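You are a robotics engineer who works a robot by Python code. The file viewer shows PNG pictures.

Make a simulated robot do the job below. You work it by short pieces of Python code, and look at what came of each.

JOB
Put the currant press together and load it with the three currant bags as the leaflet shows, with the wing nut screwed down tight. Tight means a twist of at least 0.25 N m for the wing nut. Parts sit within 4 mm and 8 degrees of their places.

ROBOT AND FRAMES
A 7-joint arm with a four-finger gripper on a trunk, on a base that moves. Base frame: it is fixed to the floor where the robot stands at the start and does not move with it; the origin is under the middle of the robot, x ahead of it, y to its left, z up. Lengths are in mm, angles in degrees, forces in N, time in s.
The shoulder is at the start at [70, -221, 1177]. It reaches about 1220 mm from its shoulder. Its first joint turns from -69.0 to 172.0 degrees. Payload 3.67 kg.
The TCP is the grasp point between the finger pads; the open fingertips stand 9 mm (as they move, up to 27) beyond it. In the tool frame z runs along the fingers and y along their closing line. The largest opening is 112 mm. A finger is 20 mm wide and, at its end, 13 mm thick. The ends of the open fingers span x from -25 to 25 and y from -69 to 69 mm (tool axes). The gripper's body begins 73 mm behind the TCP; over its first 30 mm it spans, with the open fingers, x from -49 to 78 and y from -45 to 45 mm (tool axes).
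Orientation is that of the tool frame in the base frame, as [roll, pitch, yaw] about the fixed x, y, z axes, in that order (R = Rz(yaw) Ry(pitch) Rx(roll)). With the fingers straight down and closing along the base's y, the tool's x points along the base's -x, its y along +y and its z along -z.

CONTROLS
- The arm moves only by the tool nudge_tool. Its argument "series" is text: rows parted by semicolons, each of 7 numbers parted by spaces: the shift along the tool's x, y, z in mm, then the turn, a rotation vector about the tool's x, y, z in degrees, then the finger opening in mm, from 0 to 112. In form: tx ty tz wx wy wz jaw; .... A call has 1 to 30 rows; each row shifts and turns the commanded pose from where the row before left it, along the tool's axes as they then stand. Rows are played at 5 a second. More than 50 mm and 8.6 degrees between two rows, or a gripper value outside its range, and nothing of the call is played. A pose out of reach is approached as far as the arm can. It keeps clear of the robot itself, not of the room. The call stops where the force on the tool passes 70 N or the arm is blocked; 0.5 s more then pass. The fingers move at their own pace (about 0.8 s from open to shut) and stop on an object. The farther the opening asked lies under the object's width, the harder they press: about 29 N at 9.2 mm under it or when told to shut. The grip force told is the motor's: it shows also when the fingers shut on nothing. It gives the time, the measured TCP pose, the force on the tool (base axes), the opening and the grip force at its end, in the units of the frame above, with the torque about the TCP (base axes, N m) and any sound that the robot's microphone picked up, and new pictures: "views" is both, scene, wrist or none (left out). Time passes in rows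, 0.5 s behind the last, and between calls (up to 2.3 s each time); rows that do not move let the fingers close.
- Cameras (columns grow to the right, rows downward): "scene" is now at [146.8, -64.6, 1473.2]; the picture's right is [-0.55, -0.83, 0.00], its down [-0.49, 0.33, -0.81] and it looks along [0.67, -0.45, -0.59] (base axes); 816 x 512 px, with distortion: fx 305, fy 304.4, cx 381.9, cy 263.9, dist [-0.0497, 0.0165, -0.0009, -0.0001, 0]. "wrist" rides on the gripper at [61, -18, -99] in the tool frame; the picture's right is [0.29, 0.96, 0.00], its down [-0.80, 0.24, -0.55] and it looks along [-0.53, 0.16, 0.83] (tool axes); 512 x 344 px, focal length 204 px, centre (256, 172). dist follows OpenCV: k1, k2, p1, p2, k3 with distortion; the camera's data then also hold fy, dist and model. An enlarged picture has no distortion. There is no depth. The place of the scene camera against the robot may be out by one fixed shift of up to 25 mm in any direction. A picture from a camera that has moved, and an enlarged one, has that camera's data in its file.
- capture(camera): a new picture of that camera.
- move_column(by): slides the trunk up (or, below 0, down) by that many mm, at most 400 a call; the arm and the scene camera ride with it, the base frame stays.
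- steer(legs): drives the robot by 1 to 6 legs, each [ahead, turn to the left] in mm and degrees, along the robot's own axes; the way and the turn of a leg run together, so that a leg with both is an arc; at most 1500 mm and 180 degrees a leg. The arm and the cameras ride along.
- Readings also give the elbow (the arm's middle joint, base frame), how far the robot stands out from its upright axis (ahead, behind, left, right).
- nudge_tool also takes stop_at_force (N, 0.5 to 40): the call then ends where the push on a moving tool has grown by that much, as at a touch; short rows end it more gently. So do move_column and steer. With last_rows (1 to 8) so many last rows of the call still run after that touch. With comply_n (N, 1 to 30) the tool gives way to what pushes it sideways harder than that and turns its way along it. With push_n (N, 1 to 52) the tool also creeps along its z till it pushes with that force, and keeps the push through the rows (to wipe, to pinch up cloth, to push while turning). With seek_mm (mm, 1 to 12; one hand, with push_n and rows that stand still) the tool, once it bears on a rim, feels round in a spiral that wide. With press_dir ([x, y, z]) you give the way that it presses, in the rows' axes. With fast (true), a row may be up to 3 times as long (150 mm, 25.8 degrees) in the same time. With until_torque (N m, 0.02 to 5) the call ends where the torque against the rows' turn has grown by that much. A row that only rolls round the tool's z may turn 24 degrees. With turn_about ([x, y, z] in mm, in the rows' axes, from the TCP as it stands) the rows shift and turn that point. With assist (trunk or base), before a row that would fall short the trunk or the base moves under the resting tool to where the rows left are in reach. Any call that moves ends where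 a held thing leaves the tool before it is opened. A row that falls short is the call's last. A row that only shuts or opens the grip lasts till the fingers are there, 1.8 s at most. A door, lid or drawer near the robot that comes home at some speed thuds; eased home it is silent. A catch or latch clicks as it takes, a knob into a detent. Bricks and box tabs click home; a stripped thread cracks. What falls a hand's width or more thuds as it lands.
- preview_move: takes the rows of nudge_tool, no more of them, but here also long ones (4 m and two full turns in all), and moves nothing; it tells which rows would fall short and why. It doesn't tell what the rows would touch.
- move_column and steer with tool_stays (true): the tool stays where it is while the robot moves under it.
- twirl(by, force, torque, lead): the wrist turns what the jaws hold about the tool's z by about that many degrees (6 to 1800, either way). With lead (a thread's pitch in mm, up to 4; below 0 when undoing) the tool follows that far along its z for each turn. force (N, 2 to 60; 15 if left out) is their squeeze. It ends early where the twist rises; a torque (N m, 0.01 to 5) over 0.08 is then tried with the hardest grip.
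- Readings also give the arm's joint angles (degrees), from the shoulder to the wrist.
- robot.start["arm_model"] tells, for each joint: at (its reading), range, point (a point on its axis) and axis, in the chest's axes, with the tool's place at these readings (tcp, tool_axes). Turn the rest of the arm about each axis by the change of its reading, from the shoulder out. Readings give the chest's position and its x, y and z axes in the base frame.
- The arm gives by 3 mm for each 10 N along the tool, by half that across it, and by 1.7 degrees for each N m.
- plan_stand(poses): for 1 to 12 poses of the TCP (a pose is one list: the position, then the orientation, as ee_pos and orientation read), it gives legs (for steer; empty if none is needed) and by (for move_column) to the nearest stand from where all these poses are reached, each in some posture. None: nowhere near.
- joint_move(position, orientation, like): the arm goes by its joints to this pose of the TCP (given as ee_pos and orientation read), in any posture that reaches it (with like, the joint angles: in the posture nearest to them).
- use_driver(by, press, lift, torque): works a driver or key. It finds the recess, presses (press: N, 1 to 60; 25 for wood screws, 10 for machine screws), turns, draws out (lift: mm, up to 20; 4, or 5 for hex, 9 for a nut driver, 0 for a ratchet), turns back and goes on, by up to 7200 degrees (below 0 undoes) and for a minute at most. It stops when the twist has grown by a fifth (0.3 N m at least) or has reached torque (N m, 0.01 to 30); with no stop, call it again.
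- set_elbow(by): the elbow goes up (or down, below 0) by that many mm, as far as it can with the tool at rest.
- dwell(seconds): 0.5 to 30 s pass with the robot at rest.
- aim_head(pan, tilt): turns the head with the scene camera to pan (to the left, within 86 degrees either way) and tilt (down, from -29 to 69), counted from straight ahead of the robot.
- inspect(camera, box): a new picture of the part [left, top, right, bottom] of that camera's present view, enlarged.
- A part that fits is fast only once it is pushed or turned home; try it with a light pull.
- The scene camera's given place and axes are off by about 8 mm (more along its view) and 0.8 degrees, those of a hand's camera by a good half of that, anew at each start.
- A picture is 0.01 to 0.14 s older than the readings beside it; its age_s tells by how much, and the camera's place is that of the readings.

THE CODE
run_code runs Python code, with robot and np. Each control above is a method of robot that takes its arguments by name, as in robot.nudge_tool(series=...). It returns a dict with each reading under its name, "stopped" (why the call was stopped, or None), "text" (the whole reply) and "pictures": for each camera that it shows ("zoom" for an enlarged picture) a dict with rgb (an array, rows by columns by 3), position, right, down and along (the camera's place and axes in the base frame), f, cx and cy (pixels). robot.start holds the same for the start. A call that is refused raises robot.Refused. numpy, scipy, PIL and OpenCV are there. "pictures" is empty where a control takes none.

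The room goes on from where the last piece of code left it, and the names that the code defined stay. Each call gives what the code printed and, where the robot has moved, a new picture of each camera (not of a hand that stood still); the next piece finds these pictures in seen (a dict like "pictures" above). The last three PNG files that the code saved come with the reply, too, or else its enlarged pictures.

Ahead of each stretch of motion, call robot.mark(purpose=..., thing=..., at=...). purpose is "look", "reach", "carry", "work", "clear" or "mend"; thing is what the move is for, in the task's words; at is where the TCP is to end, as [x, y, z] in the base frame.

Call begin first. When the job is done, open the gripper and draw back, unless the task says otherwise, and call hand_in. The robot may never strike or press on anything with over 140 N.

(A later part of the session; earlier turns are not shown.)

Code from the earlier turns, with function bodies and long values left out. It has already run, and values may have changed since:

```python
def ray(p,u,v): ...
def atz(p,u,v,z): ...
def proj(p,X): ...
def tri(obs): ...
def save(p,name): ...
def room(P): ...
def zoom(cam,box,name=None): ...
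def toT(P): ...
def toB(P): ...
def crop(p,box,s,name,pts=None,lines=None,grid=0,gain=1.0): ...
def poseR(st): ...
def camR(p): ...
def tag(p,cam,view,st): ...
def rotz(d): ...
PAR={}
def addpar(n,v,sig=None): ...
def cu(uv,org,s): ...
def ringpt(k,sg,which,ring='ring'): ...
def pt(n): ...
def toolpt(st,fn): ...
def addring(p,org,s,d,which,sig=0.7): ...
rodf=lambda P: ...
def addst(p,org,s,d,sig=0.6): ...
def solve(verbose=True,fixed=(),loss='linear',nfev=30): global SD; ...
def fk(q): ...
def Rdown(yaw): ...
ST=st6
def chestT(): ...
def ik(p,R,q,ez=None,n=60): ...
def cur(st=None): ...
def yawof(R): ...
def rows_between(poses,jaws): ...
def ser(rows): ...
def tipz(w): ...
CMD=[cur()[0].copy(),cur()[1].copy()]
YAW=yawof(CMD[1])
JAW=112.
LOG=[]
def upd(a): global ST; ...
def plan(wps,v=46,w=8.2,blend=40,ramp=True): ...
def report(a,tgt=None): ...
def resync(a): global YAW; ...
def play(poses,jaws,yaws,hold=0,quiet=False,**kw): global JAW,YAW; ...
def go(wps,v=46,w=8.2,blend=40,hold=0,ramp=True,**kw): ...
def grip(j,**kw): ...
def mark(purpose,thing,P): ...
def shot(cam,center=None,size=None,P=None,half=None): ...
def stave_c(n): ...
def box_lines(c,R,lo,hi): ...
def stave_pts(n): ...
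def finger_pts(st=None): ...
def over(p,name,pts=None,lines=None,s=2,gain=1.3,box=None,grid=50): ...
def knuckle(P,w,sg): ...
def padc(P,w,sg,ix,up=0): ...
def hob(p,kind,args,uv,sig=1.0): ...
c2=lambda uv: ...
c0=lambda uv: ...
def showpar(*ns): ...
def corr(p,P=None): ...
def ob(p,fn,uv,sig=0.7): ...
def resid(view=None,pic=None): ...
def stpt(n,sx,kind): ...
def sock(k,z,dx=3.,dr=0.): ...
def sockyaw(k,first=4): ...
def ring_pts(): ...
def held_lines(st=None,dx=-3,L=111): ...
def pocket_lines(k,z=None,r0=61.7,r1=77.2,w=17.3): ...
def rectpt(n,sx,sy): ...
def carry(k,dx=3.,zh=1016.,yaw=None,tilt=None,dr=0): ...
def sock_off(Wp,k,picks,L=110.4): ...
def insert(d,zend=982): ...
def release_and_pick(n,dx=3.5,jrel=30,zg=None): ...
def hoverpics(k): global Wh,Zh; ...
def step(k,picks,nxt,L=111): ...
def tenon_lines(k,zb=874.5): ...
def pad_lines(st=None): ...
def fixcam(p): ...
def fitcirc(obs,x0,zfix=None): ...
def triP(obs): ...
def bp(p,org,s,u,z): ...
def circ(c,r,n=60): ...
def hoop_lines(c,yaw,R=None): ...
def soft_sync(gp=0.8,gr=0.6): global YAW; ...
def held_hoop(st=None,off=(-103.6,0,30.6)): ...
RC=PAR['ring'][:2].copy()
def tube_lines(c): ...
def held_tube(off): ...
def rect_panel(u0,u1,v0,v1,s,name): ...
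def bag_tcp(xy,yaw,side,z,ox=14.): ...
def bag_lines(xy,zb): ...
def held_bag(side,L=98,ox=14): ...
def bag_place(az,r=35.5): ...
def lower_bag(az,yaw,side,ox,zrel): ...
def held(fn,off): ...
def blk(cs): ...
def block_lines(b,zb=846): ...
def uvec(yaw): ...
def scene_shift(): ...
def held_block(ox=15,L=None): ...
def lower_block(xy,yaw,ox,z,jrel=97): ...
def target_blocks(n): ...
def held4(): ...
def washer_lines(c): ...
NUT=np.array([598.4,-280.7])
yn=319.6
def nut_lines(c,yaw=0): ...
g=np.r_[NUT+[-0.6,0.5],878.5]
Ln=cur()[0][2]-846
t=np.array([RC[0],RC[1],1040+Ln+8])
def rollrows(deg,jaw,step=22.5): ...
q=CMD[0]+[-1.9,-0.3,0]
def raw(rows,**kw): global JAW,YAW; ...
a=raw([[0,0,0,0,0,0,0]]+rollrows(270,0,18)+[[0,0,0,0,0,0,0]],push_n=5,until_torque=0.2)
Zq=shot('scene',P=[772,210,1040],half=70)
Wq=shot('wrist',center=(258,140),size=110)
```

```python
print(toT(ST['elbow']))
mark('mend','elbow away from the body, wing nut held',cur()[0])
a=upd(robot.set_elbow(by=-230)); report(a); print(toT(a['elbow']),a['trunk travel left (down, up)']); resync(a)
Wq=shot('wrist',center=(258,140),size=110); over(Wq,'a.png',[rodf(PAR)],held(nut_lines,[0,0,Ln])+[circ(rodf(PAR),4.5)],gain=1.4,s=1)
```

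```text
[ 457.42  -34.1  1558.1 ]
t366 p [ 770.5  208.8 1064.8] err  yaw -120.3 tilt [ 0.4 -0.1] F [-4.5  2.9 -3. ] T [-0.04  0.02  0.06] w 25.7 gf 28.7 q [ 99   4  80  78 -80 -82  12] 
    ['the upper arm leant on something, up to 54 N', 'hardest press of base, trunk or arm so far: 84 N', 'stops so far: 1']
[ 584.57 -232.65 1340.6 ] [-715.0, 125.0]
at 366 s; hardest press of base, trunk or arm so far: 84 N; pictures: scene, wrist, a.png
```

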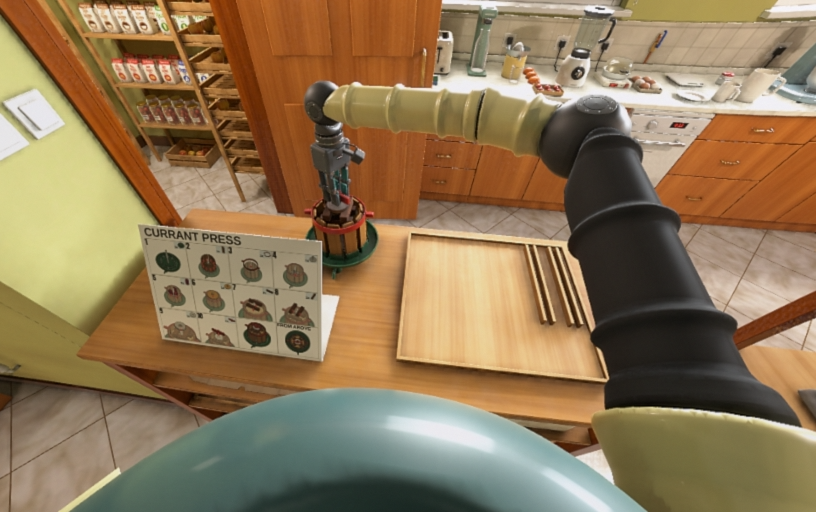

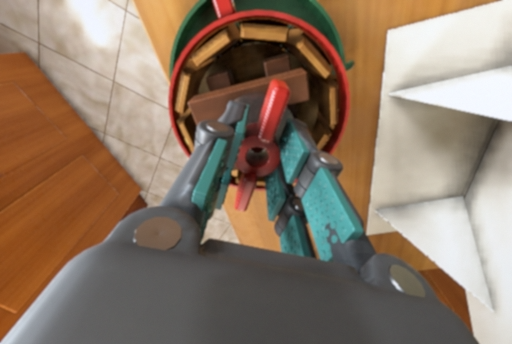

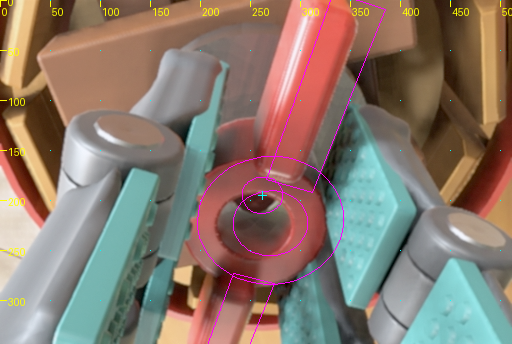

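```python
mark('work','wing nut',[RC[0],RC[1],1052])
d=CMD[1].T@np.array([-0.7,0.45,-0.6])
a=raw([[*d,0,0,0,0],[0,0,0,0,0,0,0],[0,0,0,0,0,0,0]]); print(a.keys())
```

```text
t367 p [ 770.5  208.8 1064.8] err  yaw -120.4 tilt [ 0.4 -0.1] F [-2.7  2.3  0.8] T [-0.06  0.01  0.06] w 25.7 gf 28.8 q [ 99   4  80  78 -80 -82  12] 
    ['mean force: [-0.19, -3.26, 0.88]', "joints allow a turn about the tool's z of: [160.0, -180.0]", 'hardest press of base, trunk or arm so far: 84 N', 'stops so far: 1']
dict_keys(['stopped', 'text', 'time_s', 'ee_pos', 'orientation', 'wrist_force', 'mean force', 'torque', 'grip_width', 'grip_force', 'joint angles', 'elbow', "joints allow a turn about the tool's z of", 'trunk travel left (down, up)', 'robot x, y, heading', 'stands out', 'chest position', 'chest axes', 'head pan, tilt', 'hardest press of base, trunk or arm so far', 'stops so far', 'pictures'])
at 367 s; hardest press of base, trunk or arm so far: 84 N; pictures: scene, wrist
```

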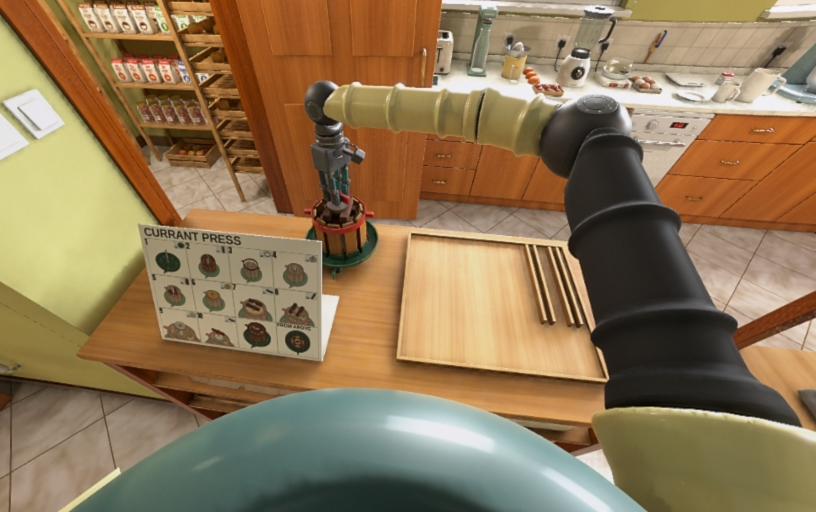

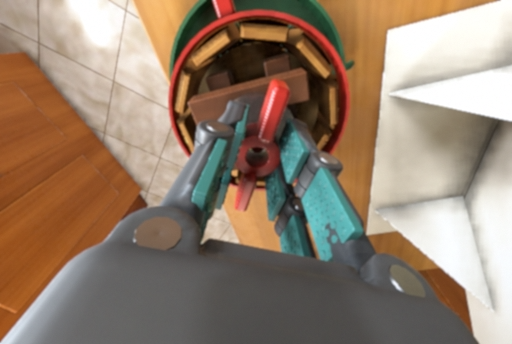

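```python
AK="joints allow a turn about the tool's z of"
a=raw(rollrows(110,0,16)+[[0,0,0,0,0,0,0]],push_n=4,until_torque=0.2)
print('nut bottom',cur()[0][2]-Ln,YAW,toT(a['elbow']))
Wq=shot('wrist',center=(258,140),size=110); over(Wq,'a.png',None,None,gain=1.4,s=1)
```

```text
t369 p [ 771.9  209.5 1064.3] err  yaw 129.7 tilt [ 0.4 -0.3] F [-0.8  1.   4.2] T [0.13 0.01 0.02] w 25.7 gf 29.3 q [109   1  65  78 -65 -71 118] 
    ["joints allow a turn about the tool's z of: [80.0, -290.0]", 'hardest press of base, trunk or arm so far: 84 N', 'stops so far: 1']
nut bottom 1032.3 129.70000000000002 [ 564.33 -204.66 1424.8 ]
at 369 s; hardest press of base, trunk or arm so far: 84 N; pictures: scene, wrist, a.png
```

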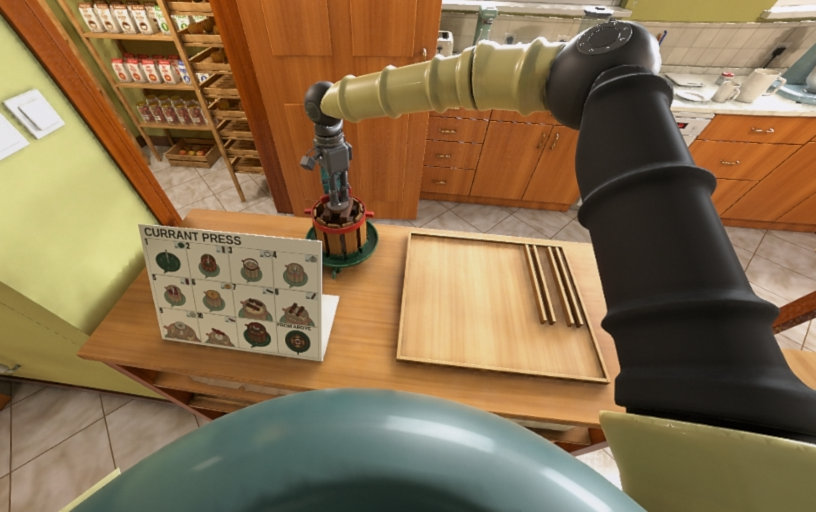

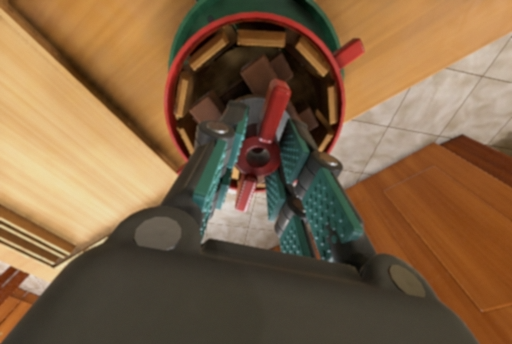

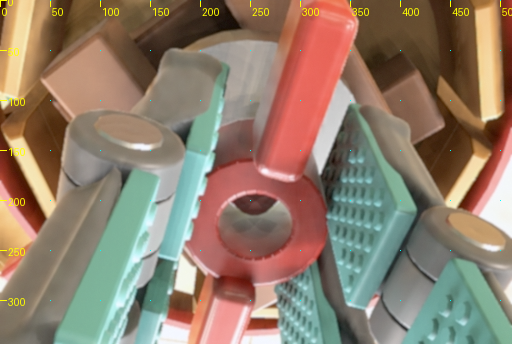

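```python
def windback(deg=180):
    rows=[[0,0,-0.8,0,0,0,60],[0,0,0,0,0,0,106]]+rollrows(-deg,106)
    rows[-1]=rows[-1][:6]+[90]
    return raw(rows+[[0,0,0,0,0,0,40]])
a=windback(); print(YAW,toT(a['elbow']))
def nutpic(zb,name='b.png'):
    global Zq
    Zq=shot('scene',P=[772,210,1035],half=70); over(Zq,name,[rodf(PAR)],nut_lines([RC[0],RC[1],zb],YAW),box=[230,50,590,450],gain=1.1)
nutpic(1031)
Wq=shot('wrist',center=(258,140),size=130); over(Wq,'a.png',[rodf(PAR)],nut_lines([RC[0],RC[1],1031],YAW)+pad_lines(),gain=1.2)
```

```text
t373 p [ 770.9  208.3 1060.6] err  yaw -50.4 tilt [0.4 0.2] F [-0.2  0.2 -0.1] T [ 0.01 -0.01 -0.03] w 39.7 gf 0.1 q [100   4  78  78 -78 -81 -58] 
    ["joints allow a turn about the tool's z of: [260.0, -110.0]", 'hardest press of base, trunk or arm so far: 84 N', 'stops so far: 1']
309.6 [ 582.23 -228.87 1346.  ]
at 373 s; hardest press of base, trunk or arm so far: 84 N; pictures: scene, wrist, b.png, a.png
```

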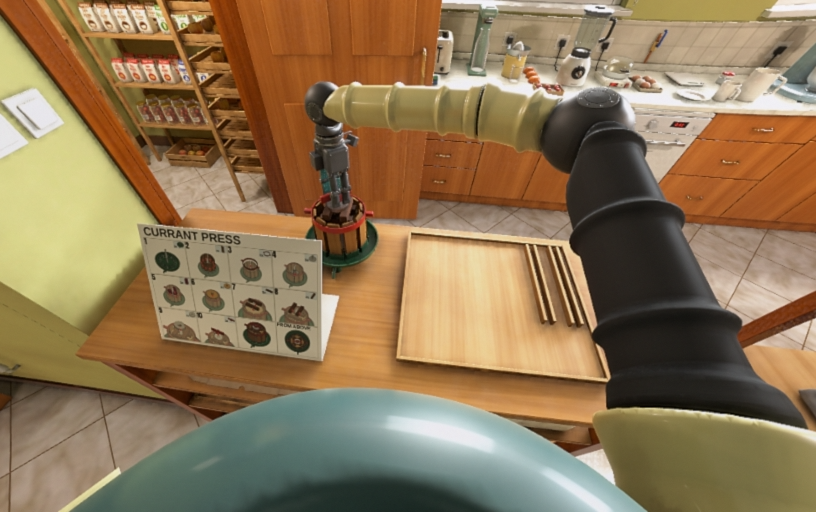

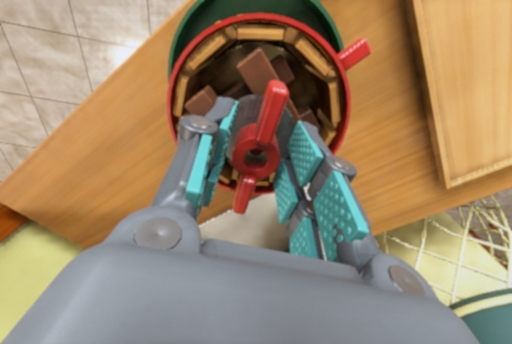

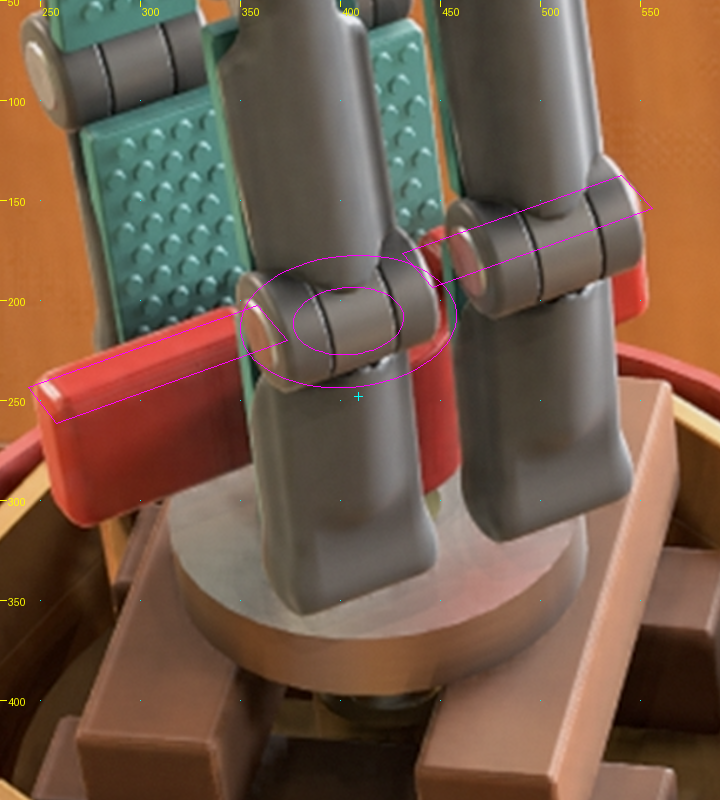

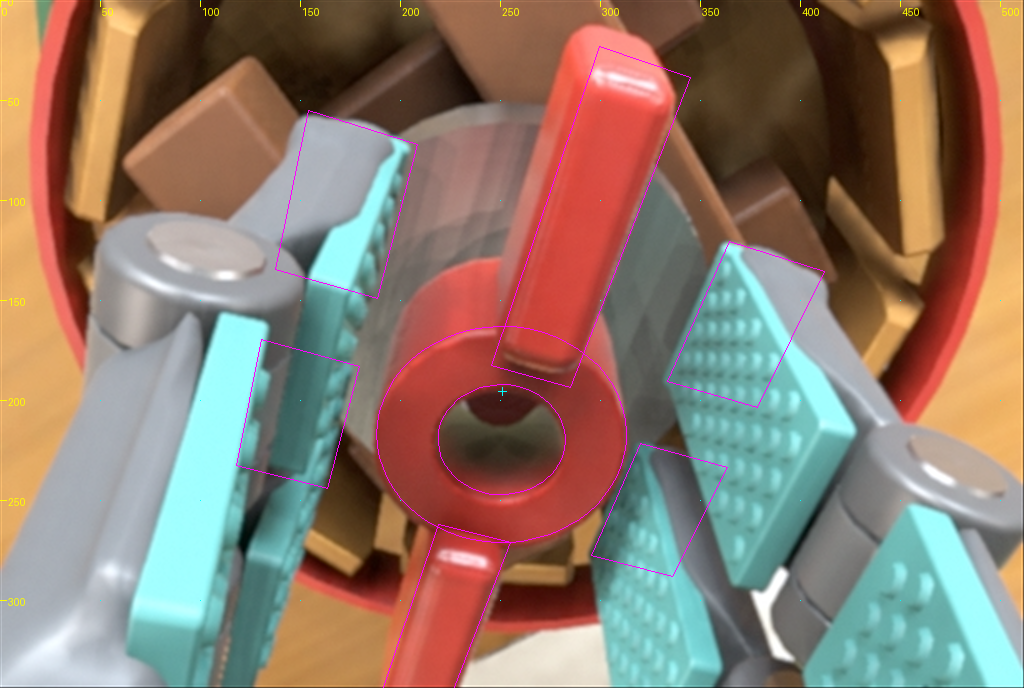

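```python
ZN=1031.0
def stroke(deg=180,step=22.5,tq=0.15,pre=(0,0,0)):
    assert ST[AK][0]>=deg+30, ST[AK]
    n=int(np.ceil(deg/step)); y0=YAW
    a=raw([[*pre,0,0,0,34],[0,0,0,0,0,0,0]]) if any(pre) else raw([[0,0,0,0,0,0,0]])
    kw={'fast':True} if step>8.5 else {}
    a=raw([[0,0,3.0*deg/360/n,0,0,deg/n,0]]*n,until_torque=tq,**kw)
    return a
def windback(deg=180):
    assert -ST[AK][1]>=deg+20, ST[AK]
    rows=[[0,0,0,0,0,0,106]]+rollrows(-deg,106)
    rows[-1]=rows[-1][:6]+[90]
    return raw(rows+[[0,0,0,0,0,0,40]])
a=stroke(pre=(0,-0.7,-2.0)); ZN-=1.5
if not a['stopped']:
    a=windback(); print(toT(a['elbow']))
    a=stroke(); ZN-=1.5
    if not a['stopped']: a=windback(); print(toT(a['elbow']))
nutpic(ZN)
Wq=shot('wrist',center=(258,140),size=130); over(Wq,'a.png',[rodf(PAR)],nut_lines([RC[0],RC[1],ZN],YAW)+pad_lines(),gain=1.2)
```

```text
t373 p [ 770.7  209.8 1063.1] err  yaw -50.4 tilt [0.4 0.2] F [ 1.9 -0.9 -0.2] T [ 0.01 -0.04  0.02] w 26.1 gf 29.0 q [ 99   4  79  78 -79 -82 -58] 
    ["joints allow a turn about the tool's z of: [260.0, -110.0]", 'hardest press of base, trunk or arm so far: 84 N', 'stops so far: 1']
t375 p [ 770.7  208.7 1061.5] err  yaw 129.4 tilt [ 0.3 -0.1] F [ 1.8 -1.7  1.1] T [ 0.03 -0.01  0.02] w 26.1 gf 28.5 q [109   1  64  78 -64 -71 118] 
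    ["joints allow a turn about the tool's z of: [80.0, -290.0]", 'hardest press of base, trunk or arm so far: 84 N', 'stops so far: 1']
t379 p [ 771.2  210.4 1062.1] err  yaw -50.2 tilt [0.4 0.2] F [0.6 0.2 0.3] T [-0.03 -0.    0.04] w 39.5 gf 0.2 q [100   4  79  78 -78 -81 -59] 
    ["joints allow a turn about the tool's z of: [260.0, -110.0]", 'hardest press of base, trunk or arm so far: 84 N', 'stops so far: 1']
[ 582.75 -231.27 1347.5 ]
t380 p [ 771.4  210.4 1062.1] err  yaw -50.2 tilt [0.4 0.2] F [3.5 2.  3.2] T [-0.02  0.02  0.03] w 26.0 gf 29.1 q [100   4  79  78 -78 -81 -59] 
    ['mean force: [-0.67, -0.4, 0.58]', "joints allow a turn about the tool's z of: [260.0, -110.0]", 'hardest press of base, trunk or arm so far: 84 N', 'stops so far: 1']
t382 p [ 771.2  208.8 1060.2] err  yaw 129.4 tilt [ 0.5 -0.2] F [1. 2. 4.] T [-0.01 -0.03 -0.01] w 26.0 gf 29.1 q [110   1  64  78 -64 -70 118] 
    ["joints allow a turn about the tool's z of: [80.0, -290.0]", 'hardest press of base, trunk or arm so far: 84 N', 'stops so far: 1']
t386 p [ 771.5  209.3 1059.6] err  yaw -50.1 tilt [0.6 0.1] F [ 0.1 -0.9 -0.2] T [-0.    0.03 -0.02] w 39.3 gf 0.1 q [ 99   4  79  78 -78 -81 -59] 
    ["joints allow a turn about the tool's z of: [260.0, -110.0]", 'hardest press of base, trunk or arm so far: 84 N', 'stops so far: 1']
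[ 581.97 -231.73 1343.8 ]
at 386 s; hardest press of base, trunk or arm so far: 84 N; pictures: scene, wrist, b.png, a.png
```

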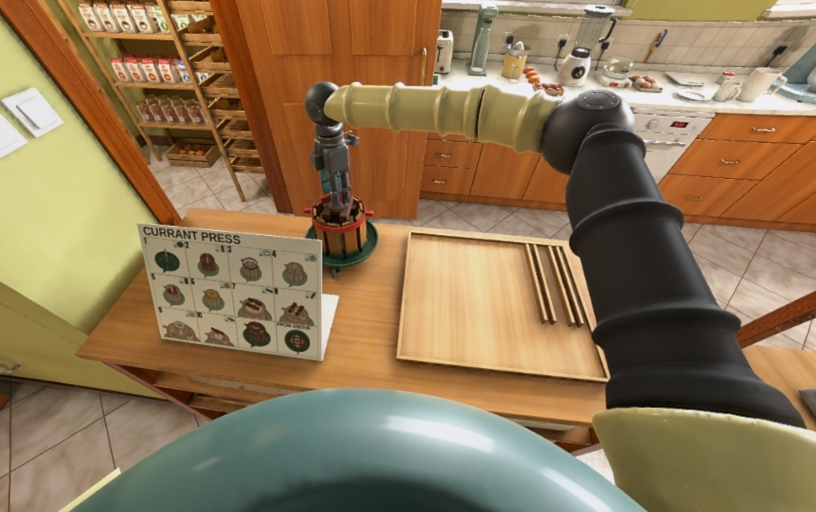

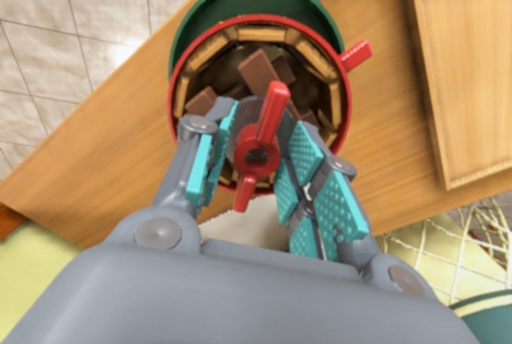

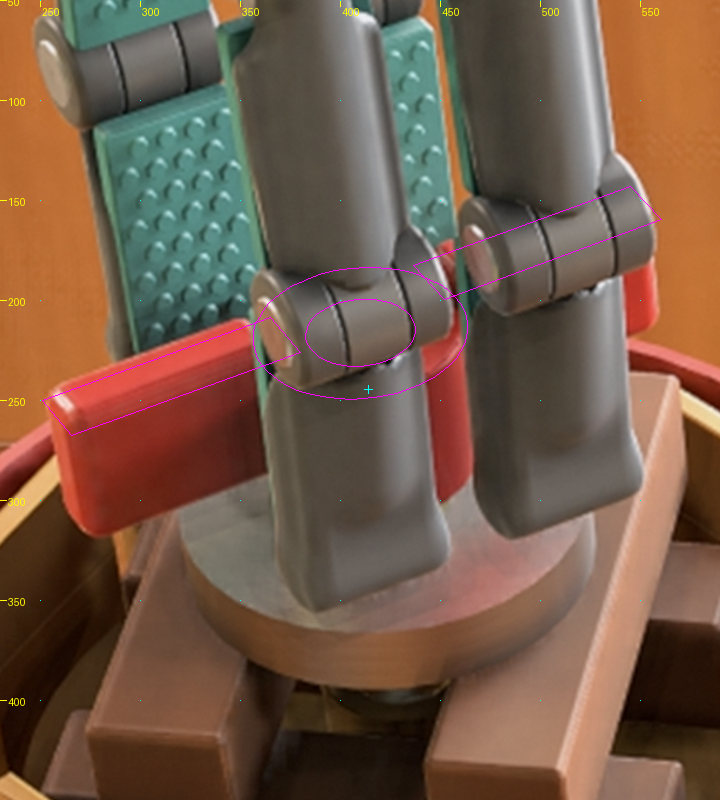

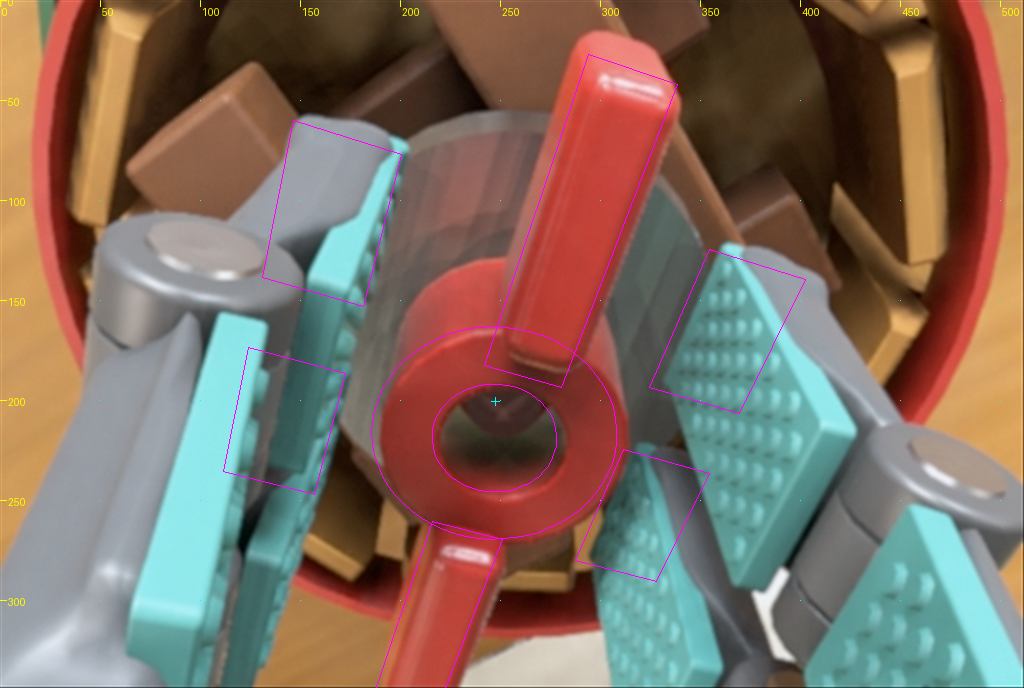

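```python
print(cur(),YAW,JAW,ZN,ST[AK])
print({k:v for k,v in ST.items() if k not in('pictures','text')})
```

```text
(array([ 771.48,  209.28, 1059.6 ]), array([[ 0.64, -0.77, -0.  ],
       [-0.77, -0.64,  0.01],
       [-0.01, -0.01, -1.  ]])) 309.90000000000003 40 1028.0 [260.0, -110.0]
{'stopped': None, 'time_s': 385.8, 'ee_pos': [614.1, -718.4, 1059.6], 'orientation': [-179.7, 0.5, 105.9], 'wrist_force': [0.3, 0.8, -0.2], 'torque': [-0.01, -0.03, -0.02], 'grip_width': 39.3, 'grip_force': 0.1, 'joint angles': [99.4, 4.1, 78.6, 77.8, -78.1, -81.3, -58.8], 'elbow': [966.6, -392.6, 1343.8], "joints allow a turn about the tool's z of": [260.0, -110.0], 'trunk travel left (down, up)': [-712.0, 128.0], 'robot x, y, heading': [1404.1, -843.6, 154.9], 'stands out': [845.0, 280.0, 300.0, 305.0], 'chest position': [1402.3, -841.5, 1264.9], 'chest axes': [[-0.9068, 0.4215, -0.0002], [-0.4215, -0.9068, 0.0001], [-0.0002, 0.0002, 1.0]], 'head pan, tilt': [8.1, 49.9], 'hardest press of base, trunk or arm so far': '84 N', 'stops so far': 1}
at 386 s; hardest press of base, trunk or arm so far: 84 N; pictures: none, as the robot has not moved
```

```python
mark('work','wing nut',[771.5,209.3,1055])
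for i in range(3):
    a=stroke()
    if a['stopped']: break
    ZN-=1.5
    print(ST[AK],ST['elbow'])
    a=windback()
    if a['stopped']: break
    print(ST[AK],ST['elbow'],ZN)
nutpic(ZN)
```

```text
t386 p [ 772.4  209.  1059.6] err  yaw -50.1 tilt [0.7 0.2] F [1.8 2.2 0.4] T [ 0.04  0.04 -0.02] w 26.0 gf 29.2 q [100   4  79  78 -78 -81 -59] 
    ['mean force: [-1.02, -1.19, 0.55]', "joints allow a turn about the tool's z of: [260.0, -110.0]", 'hardest press of base, trunk or arm so far: 84 N', 'stops so far: 1']
t388 p [ 770.9  209.5 1057.4] err  yaw 129.5 tilt [ 0.5 -0.3] F [2.4 1.2 3.9] T [ 0.02 -0.07  0.03] w 26.0 gf 28.6 q [109   1  64  78 -64 -71 118] 
    ["joints allow a turn about the tool's z of: [80.0, -290.0]", 'hardest press of base, trunk or arm so far: 84 N', 'stops so far: 1']
[80.0, -290.0] [971.3, -428.1, 1421.4]
t392 p [ 770.6  209.7 1058.7] err  yaw -50.2 tilt [0.4 0.1] F [-0.2  0.8  0.1] T [-0.01  0.02  0.01] w 40.1 gf 0.0 q [100   4  79  78 -78 -81 -59] 
    ["joints allow a turn about the tool's z of: [260.0, -110.0]", 'hardest press of base, trunk or arm so far: 84 N', 'stops so far: 1']
[260.0, -110.0] [966.6, -393.5, 1340.3] 1026.5
t393 p [ 771.1  209.9 1058.9] err  yaw -50.2 tilt [0.4 0.1] F [-0.3  1.5  2. ] T [ 0.03 -0.03  0.02] w 25.8 gf 28.8 q [100   4  79  78 -78 -81 -59] 
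    ['mean force: [-0.8, -0.7, 0.93]', "joints allow a turn about the tool's z of: [260.0, -110.0]", 'hardest press of base, trunk or arm so far: 84 N', 'stops so far: 1']
t395 p [ 771.8  209.  1056.7] err  yaw 129.6 tilt [ 0.3 -0.1] F [-0.3 -0.7  1.9] T [ 0.   -0.01  0.03] w 25.8 gf 28.4 q [109   1  65  78 -65 -71 118] 
    ["joints allow a turn about the tool's z of: [80.0, -290.0]", 'hardest press of base, trunk or arm so far: 84 N', 'stops so far: 1']
[80.0, -290.0] [972.2, -426.6, 1419.3]
t399 p [ 772.2  209.6 1056. ] err  yaw -50.5 tilt [ 0.4 -0. ] F [ 0.3  0.3 -0.1] T [0.01 0.04 0.02] w 40.3 gf 0.0 q [100   4  78  78 -78 -81 -58] 
    ["joints allow a turn about the tool's z of: [260.0, -110.0]", 'hardest press of base, trunk or arm so far: 84 N', 'stops so far: 1']
[260.0, -110.0] [967.2, -393.0, 1342.3] 1025.0
t399 p [ 772.   209.5 1056.5] err  yaw -50.4 tilt [ 0.4 -0. ] F [ 1.9  0.9 -0.6] T [ 0.   -0.03 -0.01] w 25.9 gf 28.9 q [100   4  78  78 -78 -81 -58] 
    ['mean force: [-0.85, 0.17, -0.19]', "joints allow a turn about the tool's z of: [260.0, -110.0]", 'hardest press of base, trunk or arm so far: 84 N', 'stops so far: 1']
t401 p [ 771.7  208.7 1054. ] err  yaw 129.4 tilt [ 0.4 -0.3] F [ 2.8  1.6 -0.3] T [-0.03 -0.07  0.03] w 25.9 gf 28.8 q [109   1  65  78 -65 -71 118] 
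    ["joints allow a turn about the tool's z of: [80.0, -290.0]", 'hardest press of base, trunk or arm so far: 84 N', 'stops so far: 1']
[80.0, -290.0] [971.1, -421.9, 1417.2]
t405 p [ 772.1  207.7 1055. ] err  yaw -50.4 tilt [ 0.3 -0.3] F [-0.6  0.6 -0.2] T [ 0.01 -0.02  0.  ] w 39.6 gf 0.0 q [ 99   4  79  78 -79 -82 -58] 
    ["joints allow a turn about the tool's z of: [260.0, -110.0]", 'hardest press of base, trunk or arm so far: 84 N', 'stops so far: 1']
[260.0, -110.0] [965.4, -391.5, 1337.7] 1023.5
at 405 s; hardest press of base, trunk or arm so far: 84 N; pictures: scene, wrist, b.png
```

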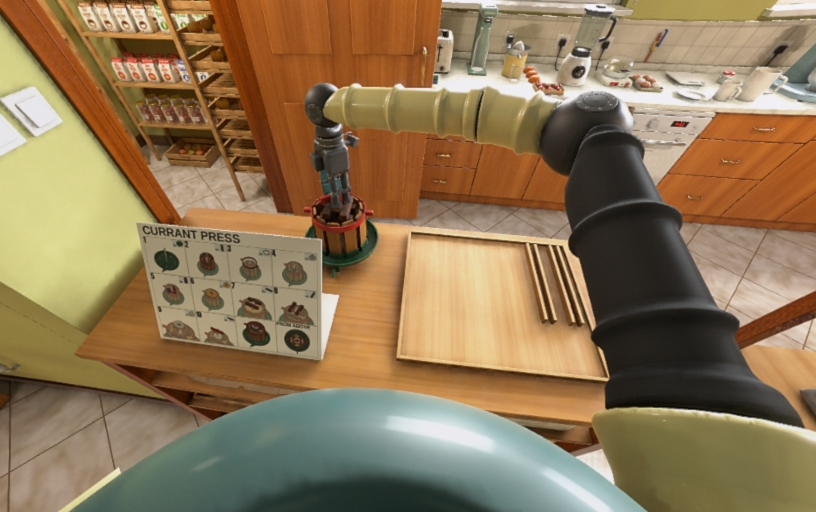

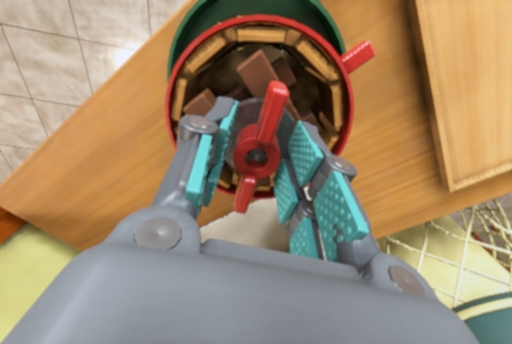

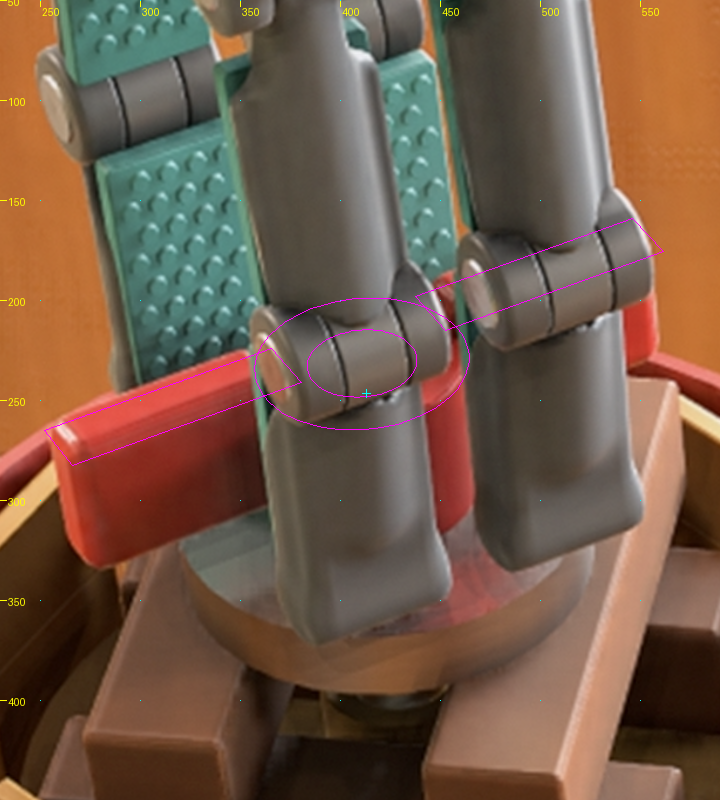

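```python
for step in (22.5,15):
    a=stroke(step=step)
    if a['stopped']: break
    ZN-=1.5
    a=windback()
    if a['stopped']: break
    print(ST[AK],ST['elbow'],ZN)
nutpic(ZN)
```

```text
t406 p [ 771.5  209.8 1054.6] err  yaw -50.4 tilt [ 0.3 -0.3] F [-0.3  1.9  0.4] T [ 0.05  0.   -0.03] w 26.0 gf 28.8 q [ 99   4  79  78 -79 -81 -58] 
    ['mean force: [-0.48, -0.36, 0.14]', "joints allow a turn about the tool's z of: [260.0, -110.0]", 'hardest press of base, trunk or arm so far: 84 N', 'stops so far: 1']
t408 p [ 770.2  209.8 1052.9] err  yaw 129.7 tilt [0.5 0. ] F [-0.2 -0.8  1.3] T [ 0.1  -0.04  0.07] w 26.0 gf 29.1 q [108   1  65  78 -66 -71 118] 
    ["joints allow a turn about the tool's z of: [80.0, -290.0]", 'hardest press of base, trunk or arm so far: 84 N', 'stops so far: 1']
t411 p [ 769.2  209.  1053.3] err  yaw -50.1 tilt [0.5 0. ] F [-0.3 -0.1 -0.1] T [-0.01 -0.01  0.  ] w 39.5 gf 0.1 q [ 98   4  79  78 -79 -81 -58] 
    ["joints allow a turn about the tool's z of: [260.0, -110.0]", 'hardest press of base, trunk or arm so far: 84 N', 'stops so far: 1']
[260.0, -110.0] [965.1, -391.0, 1339.1] 1022.0
t412 p [ 772.5  210.  1054.3] err  yaw -50.1 tilt [0.6 0. ] F [ 2.2  4.5 -0.8] T [ 0.06 -0.04  0.01] w 26.2 gf 28.6 q [ 98   4  79  78 -79 -81 -58] 
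    ['mean force: [-1.94, -1.57, -0.4]', "joints allow a turn about the tool's z of: [260.0, -110.0]", 'hardest press of base, trunk or arm so far: 84 N', 'stops so far: 1']
t415 p [ 771.6  209.  1051.1] err  yaw 133.8 tilt [0.7 0.3] F [-0.3  0.7 -0.7] T [ 0.06 -0.03 -0.15] w 26.2 gf 28.9 q [108   1  66  78 -66 -71 114] STOP:stopped in row 12: the torque grew by the amount asked; the commanded pose is now the measured one
    ["joints allow a turn about the tool's z of: [80.0, -290.0]", 'hardest press of base, trunk or arm so far: 84 N', 'stops so far: 1', 'stopped in row 12: the torque grew by the amount asked; the commanded pose is now the measured one']
at 415 s; hardest press of base, trunk or arm so far: 84 N; pictures: scene, wrist, b.png
```

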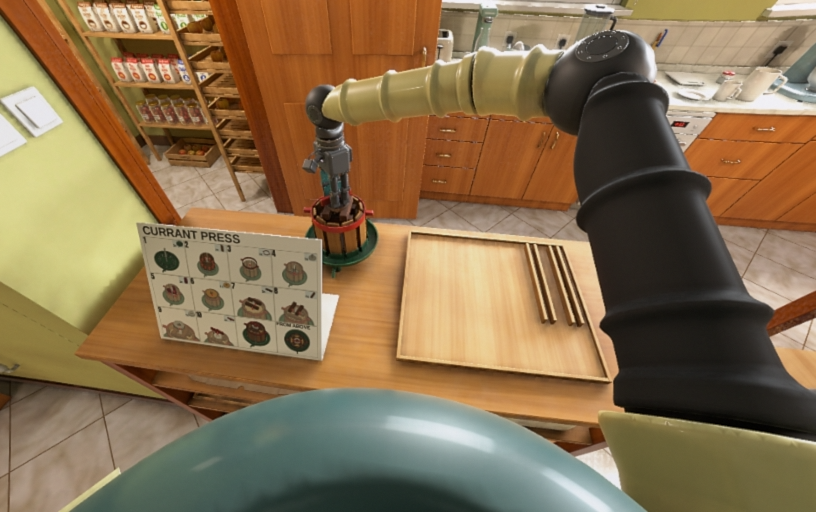

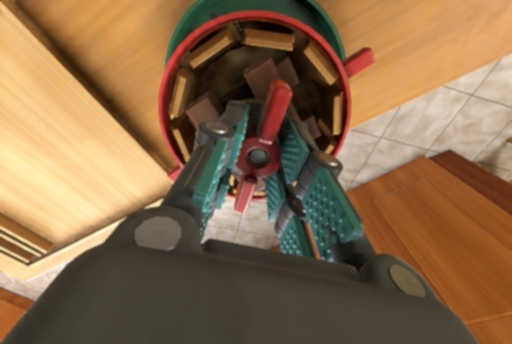

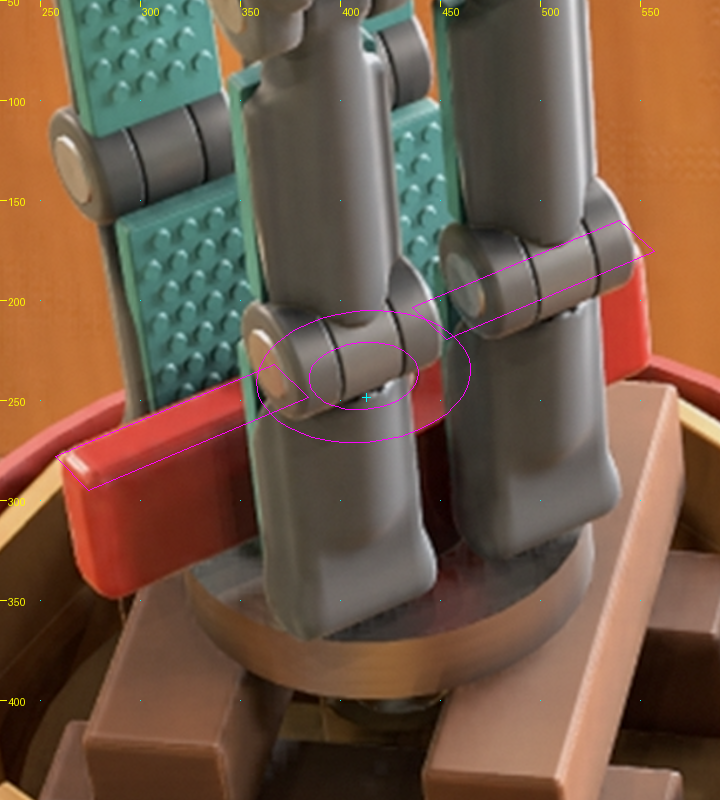

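```python
print(ST['text']); print(YAW)
a=raw([[0,0,0,0,0,1.0,0]]*25,until_torque=0.42)
print(a['text'])
```

```text
time_s: 414.9
ee_pos: [614.1, -718.1, 1051.1]
orientation: [179.7, -0.7, -70.2]
wrist_force: [0.0, -0.8, -0.7]
torque: [-0.04, 0.05, -0.15]
grip_width: 26.2
grip_force: 28.9
joint angles: [108.0, 1.3, 65.7, 77.9, -65.8, -71.2, 114.1]
elbow: [971.0, -420.6, 1408.6]
joints allow a turn about the tool's z of: [80.0, -290.0]
trunk travel left (down, up): [-711.0, 129.0]
robot x, y, heading: [1404.1, -843.6, 154.9]
stands out: [825.0, 280.0, 300.0, 301.0]
chest position: [1401.6, -841.1, 1262.5]
chest axes: [[-0.9068, 0.4216, -0.0001], [-0.4216, -0.9068, 0.0001], [-0.0001, 0.0002, 1.0]]
head pan, tilt: [8.1, 49.9]
hardest press of base, trunk or arm so far: 84 N
stops so far: 1
stopped in row 12: the torque grew by the amount asked; the commanded pose is now the measured one
133.8
t422 p [ 771.5  209.1 1050.9] err  yaw 109.6 tilt [0.9 0.1] F [-0.4  0.5 -0.1] T [ 0.02 -0.02  0.36] w 26.2 gf 28.9 q [110   0  63  78 -63 -69 137] 
    ["joints allow a turn about the tool's z of: [60.0, -310.0]", 'hardest press of base, trunk or arm so far: 84 N', 'stops so far: 1']
time_s: 422.1
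ee_pos: [614.2, -718.2, 1050.9]
orientation: [179.8, -0.9, -94.4]
wrist_force: [0.2, -0.6, -0.1]
torque: [-0.01, 0.03, 0.36]
grip_width: 26.2
grip_force: 28.9
joint angles: [110.0, 0.4, 62.8, 78.0, -62.6, -68.8, 137.0]
elbow: [972.3, -430.8, 1423.2]
joints allow a turn about the tool's z of: [60.0, -310.0]
trunk travel left (down, up): [-711.0, 129.0]
robot x, y, heading: [1404.1, -843.6, 154.9]
stands out: [825.0, 280.0, 300.0, 301.0]
chest position: [1401.5, -841.2, 1262.2]
chest axes: [[-0.9068, 0.4215, -0.0001], [-0.4215, -0.9068, 0.0001], [-0.0001, 0.0001, 1.0]]
head pan, tilt: [8.1, 49.9]
hardest press of base, trunk or arm so far: 84 N
stops so far: 1
at 422 s; hardest press of base, trunk or arm so far: 84 N; pictures: scene, wrist
```

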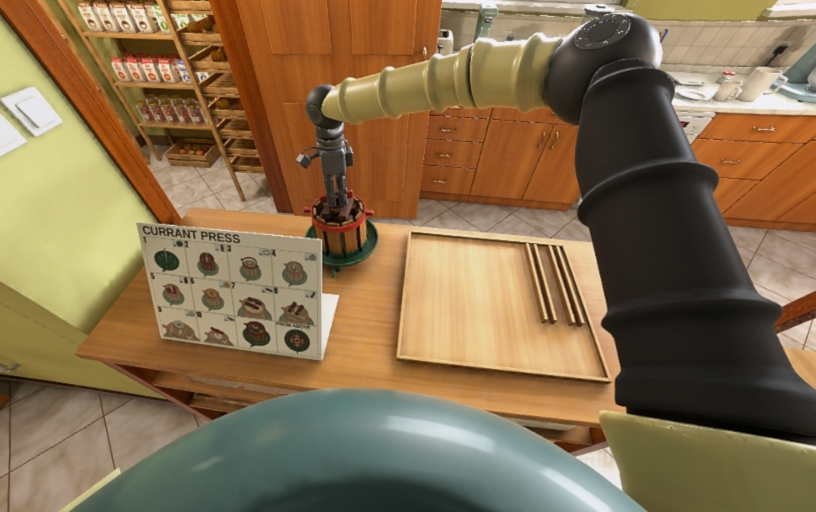

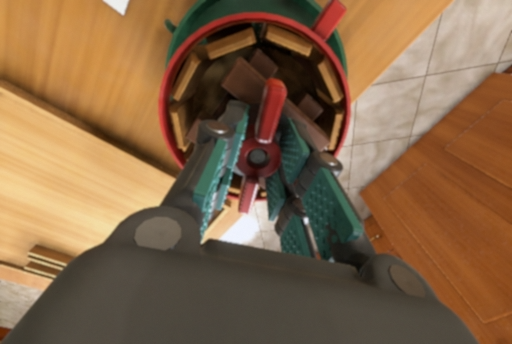

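```python
ZN=1020.3
Zq=shot('scene',P=[772,210,1025],half=70)
tb=target_blocks(4)
over(Zq,'a.png',[rodf(PAR)],list(nut_lines([RC[0],RC[1],ZN],YAW+4))+list(tb),box=[180,30,640,490],gain=1.1)
Wq=shot('wrist',center=(258,130),size=240)
over(Wq,'b.png',None,None,gain=1.3)
```

```text
at 422 s; hardest press of base, trunk or arm so far: 84 N; pictures: a.png, b.png
```

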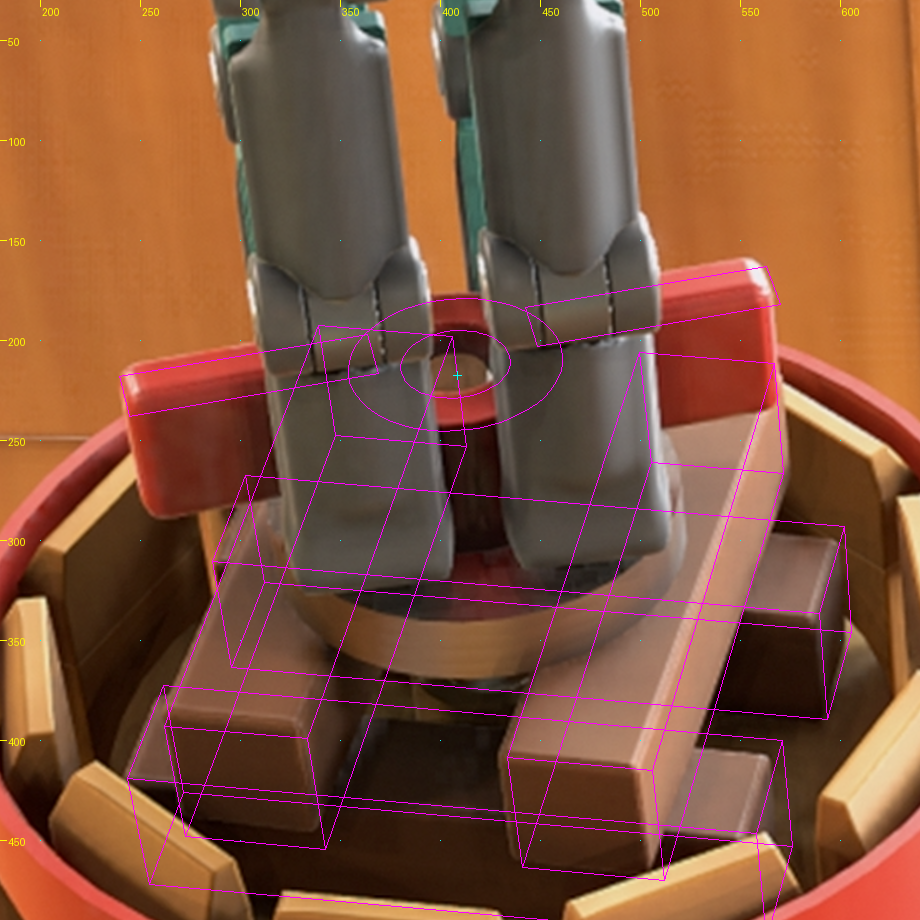

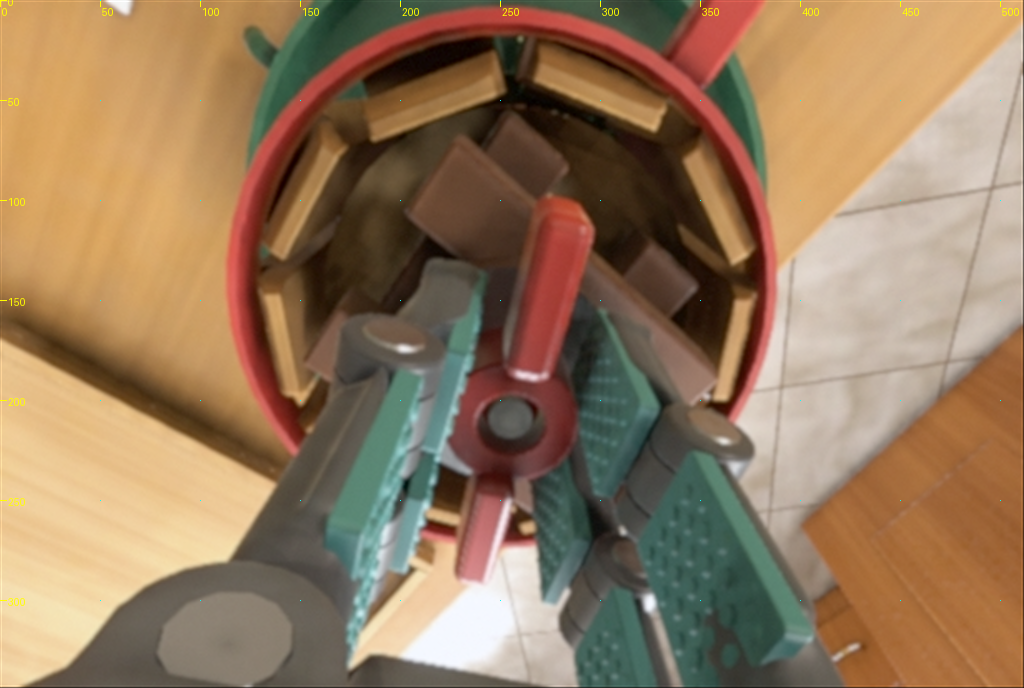

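```python
a=raw([[0,0,0,0,0,1.0,0]]*5,until_torque=0.12)
print(a['text'])
Zq=shot('scene',P=[772,210,1025],half=70)
over(Zq,'a.png',[rodf(PAR)],list(nut_lines([RC[0],RC[1],ZN],YAW+4))+list(tb),box=[180,30,640,490],gain=1.1)
```

```text
t423 p [ 771.6  209.1 1050.9] err  yaw 105.0 tilt [1.  0.2] F [-0.   0.1  0. ] T [0.02 0.01 0.34] w 26.2 gf 28.3 q [110   0  62  78 -62 -69 142] 
    ["joints allow a turn about the tool's z of: [50.0, -320.0]", 'hardest press of base, trunk or arm so far: 84 N', 'stops so far: 1']
time_s: 423.3
ee_pos: [614.1, -718.2, 1050.9]
orientation: [179.9, -1.0, -99.0]
wrist_force: [0.0, -0.1, 0.0]
torque: [-0.02, 0.0, 0.34]
grip_width: 26.2
grip_force: 28.3
joint angles: [110.2, 0.3, 62.5, 78.0, -62.3, -68.6, 141.7]
elbow: [971.5, -431.5, 1426.0]
joints allow a turn about the tool's z of: [50.0, -320.0]
trunk travel left (down, up): [-711.0, 129.0]
robot x, y, heading: [1404.1, -843.6, 154.9]
stands out: [826.0, 280.0, 300.0, 301.0]
chest position: [1401.5, -841.2, 1262.2]
chest axes: [[-0.9068, 0.4215, -0.0001], [-0.4215, -0.9068, 0.0], [-0.0001, 0.0001, 1.0]]
head pan, tilt: [8.1, 49.9]
hardest press of base, trunk or arm so far: 84 N
stops so far: 1
at 423 s; hardest press of base, trunk or arm so far: 84 N; pictures: scene, wrist, a.png
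```

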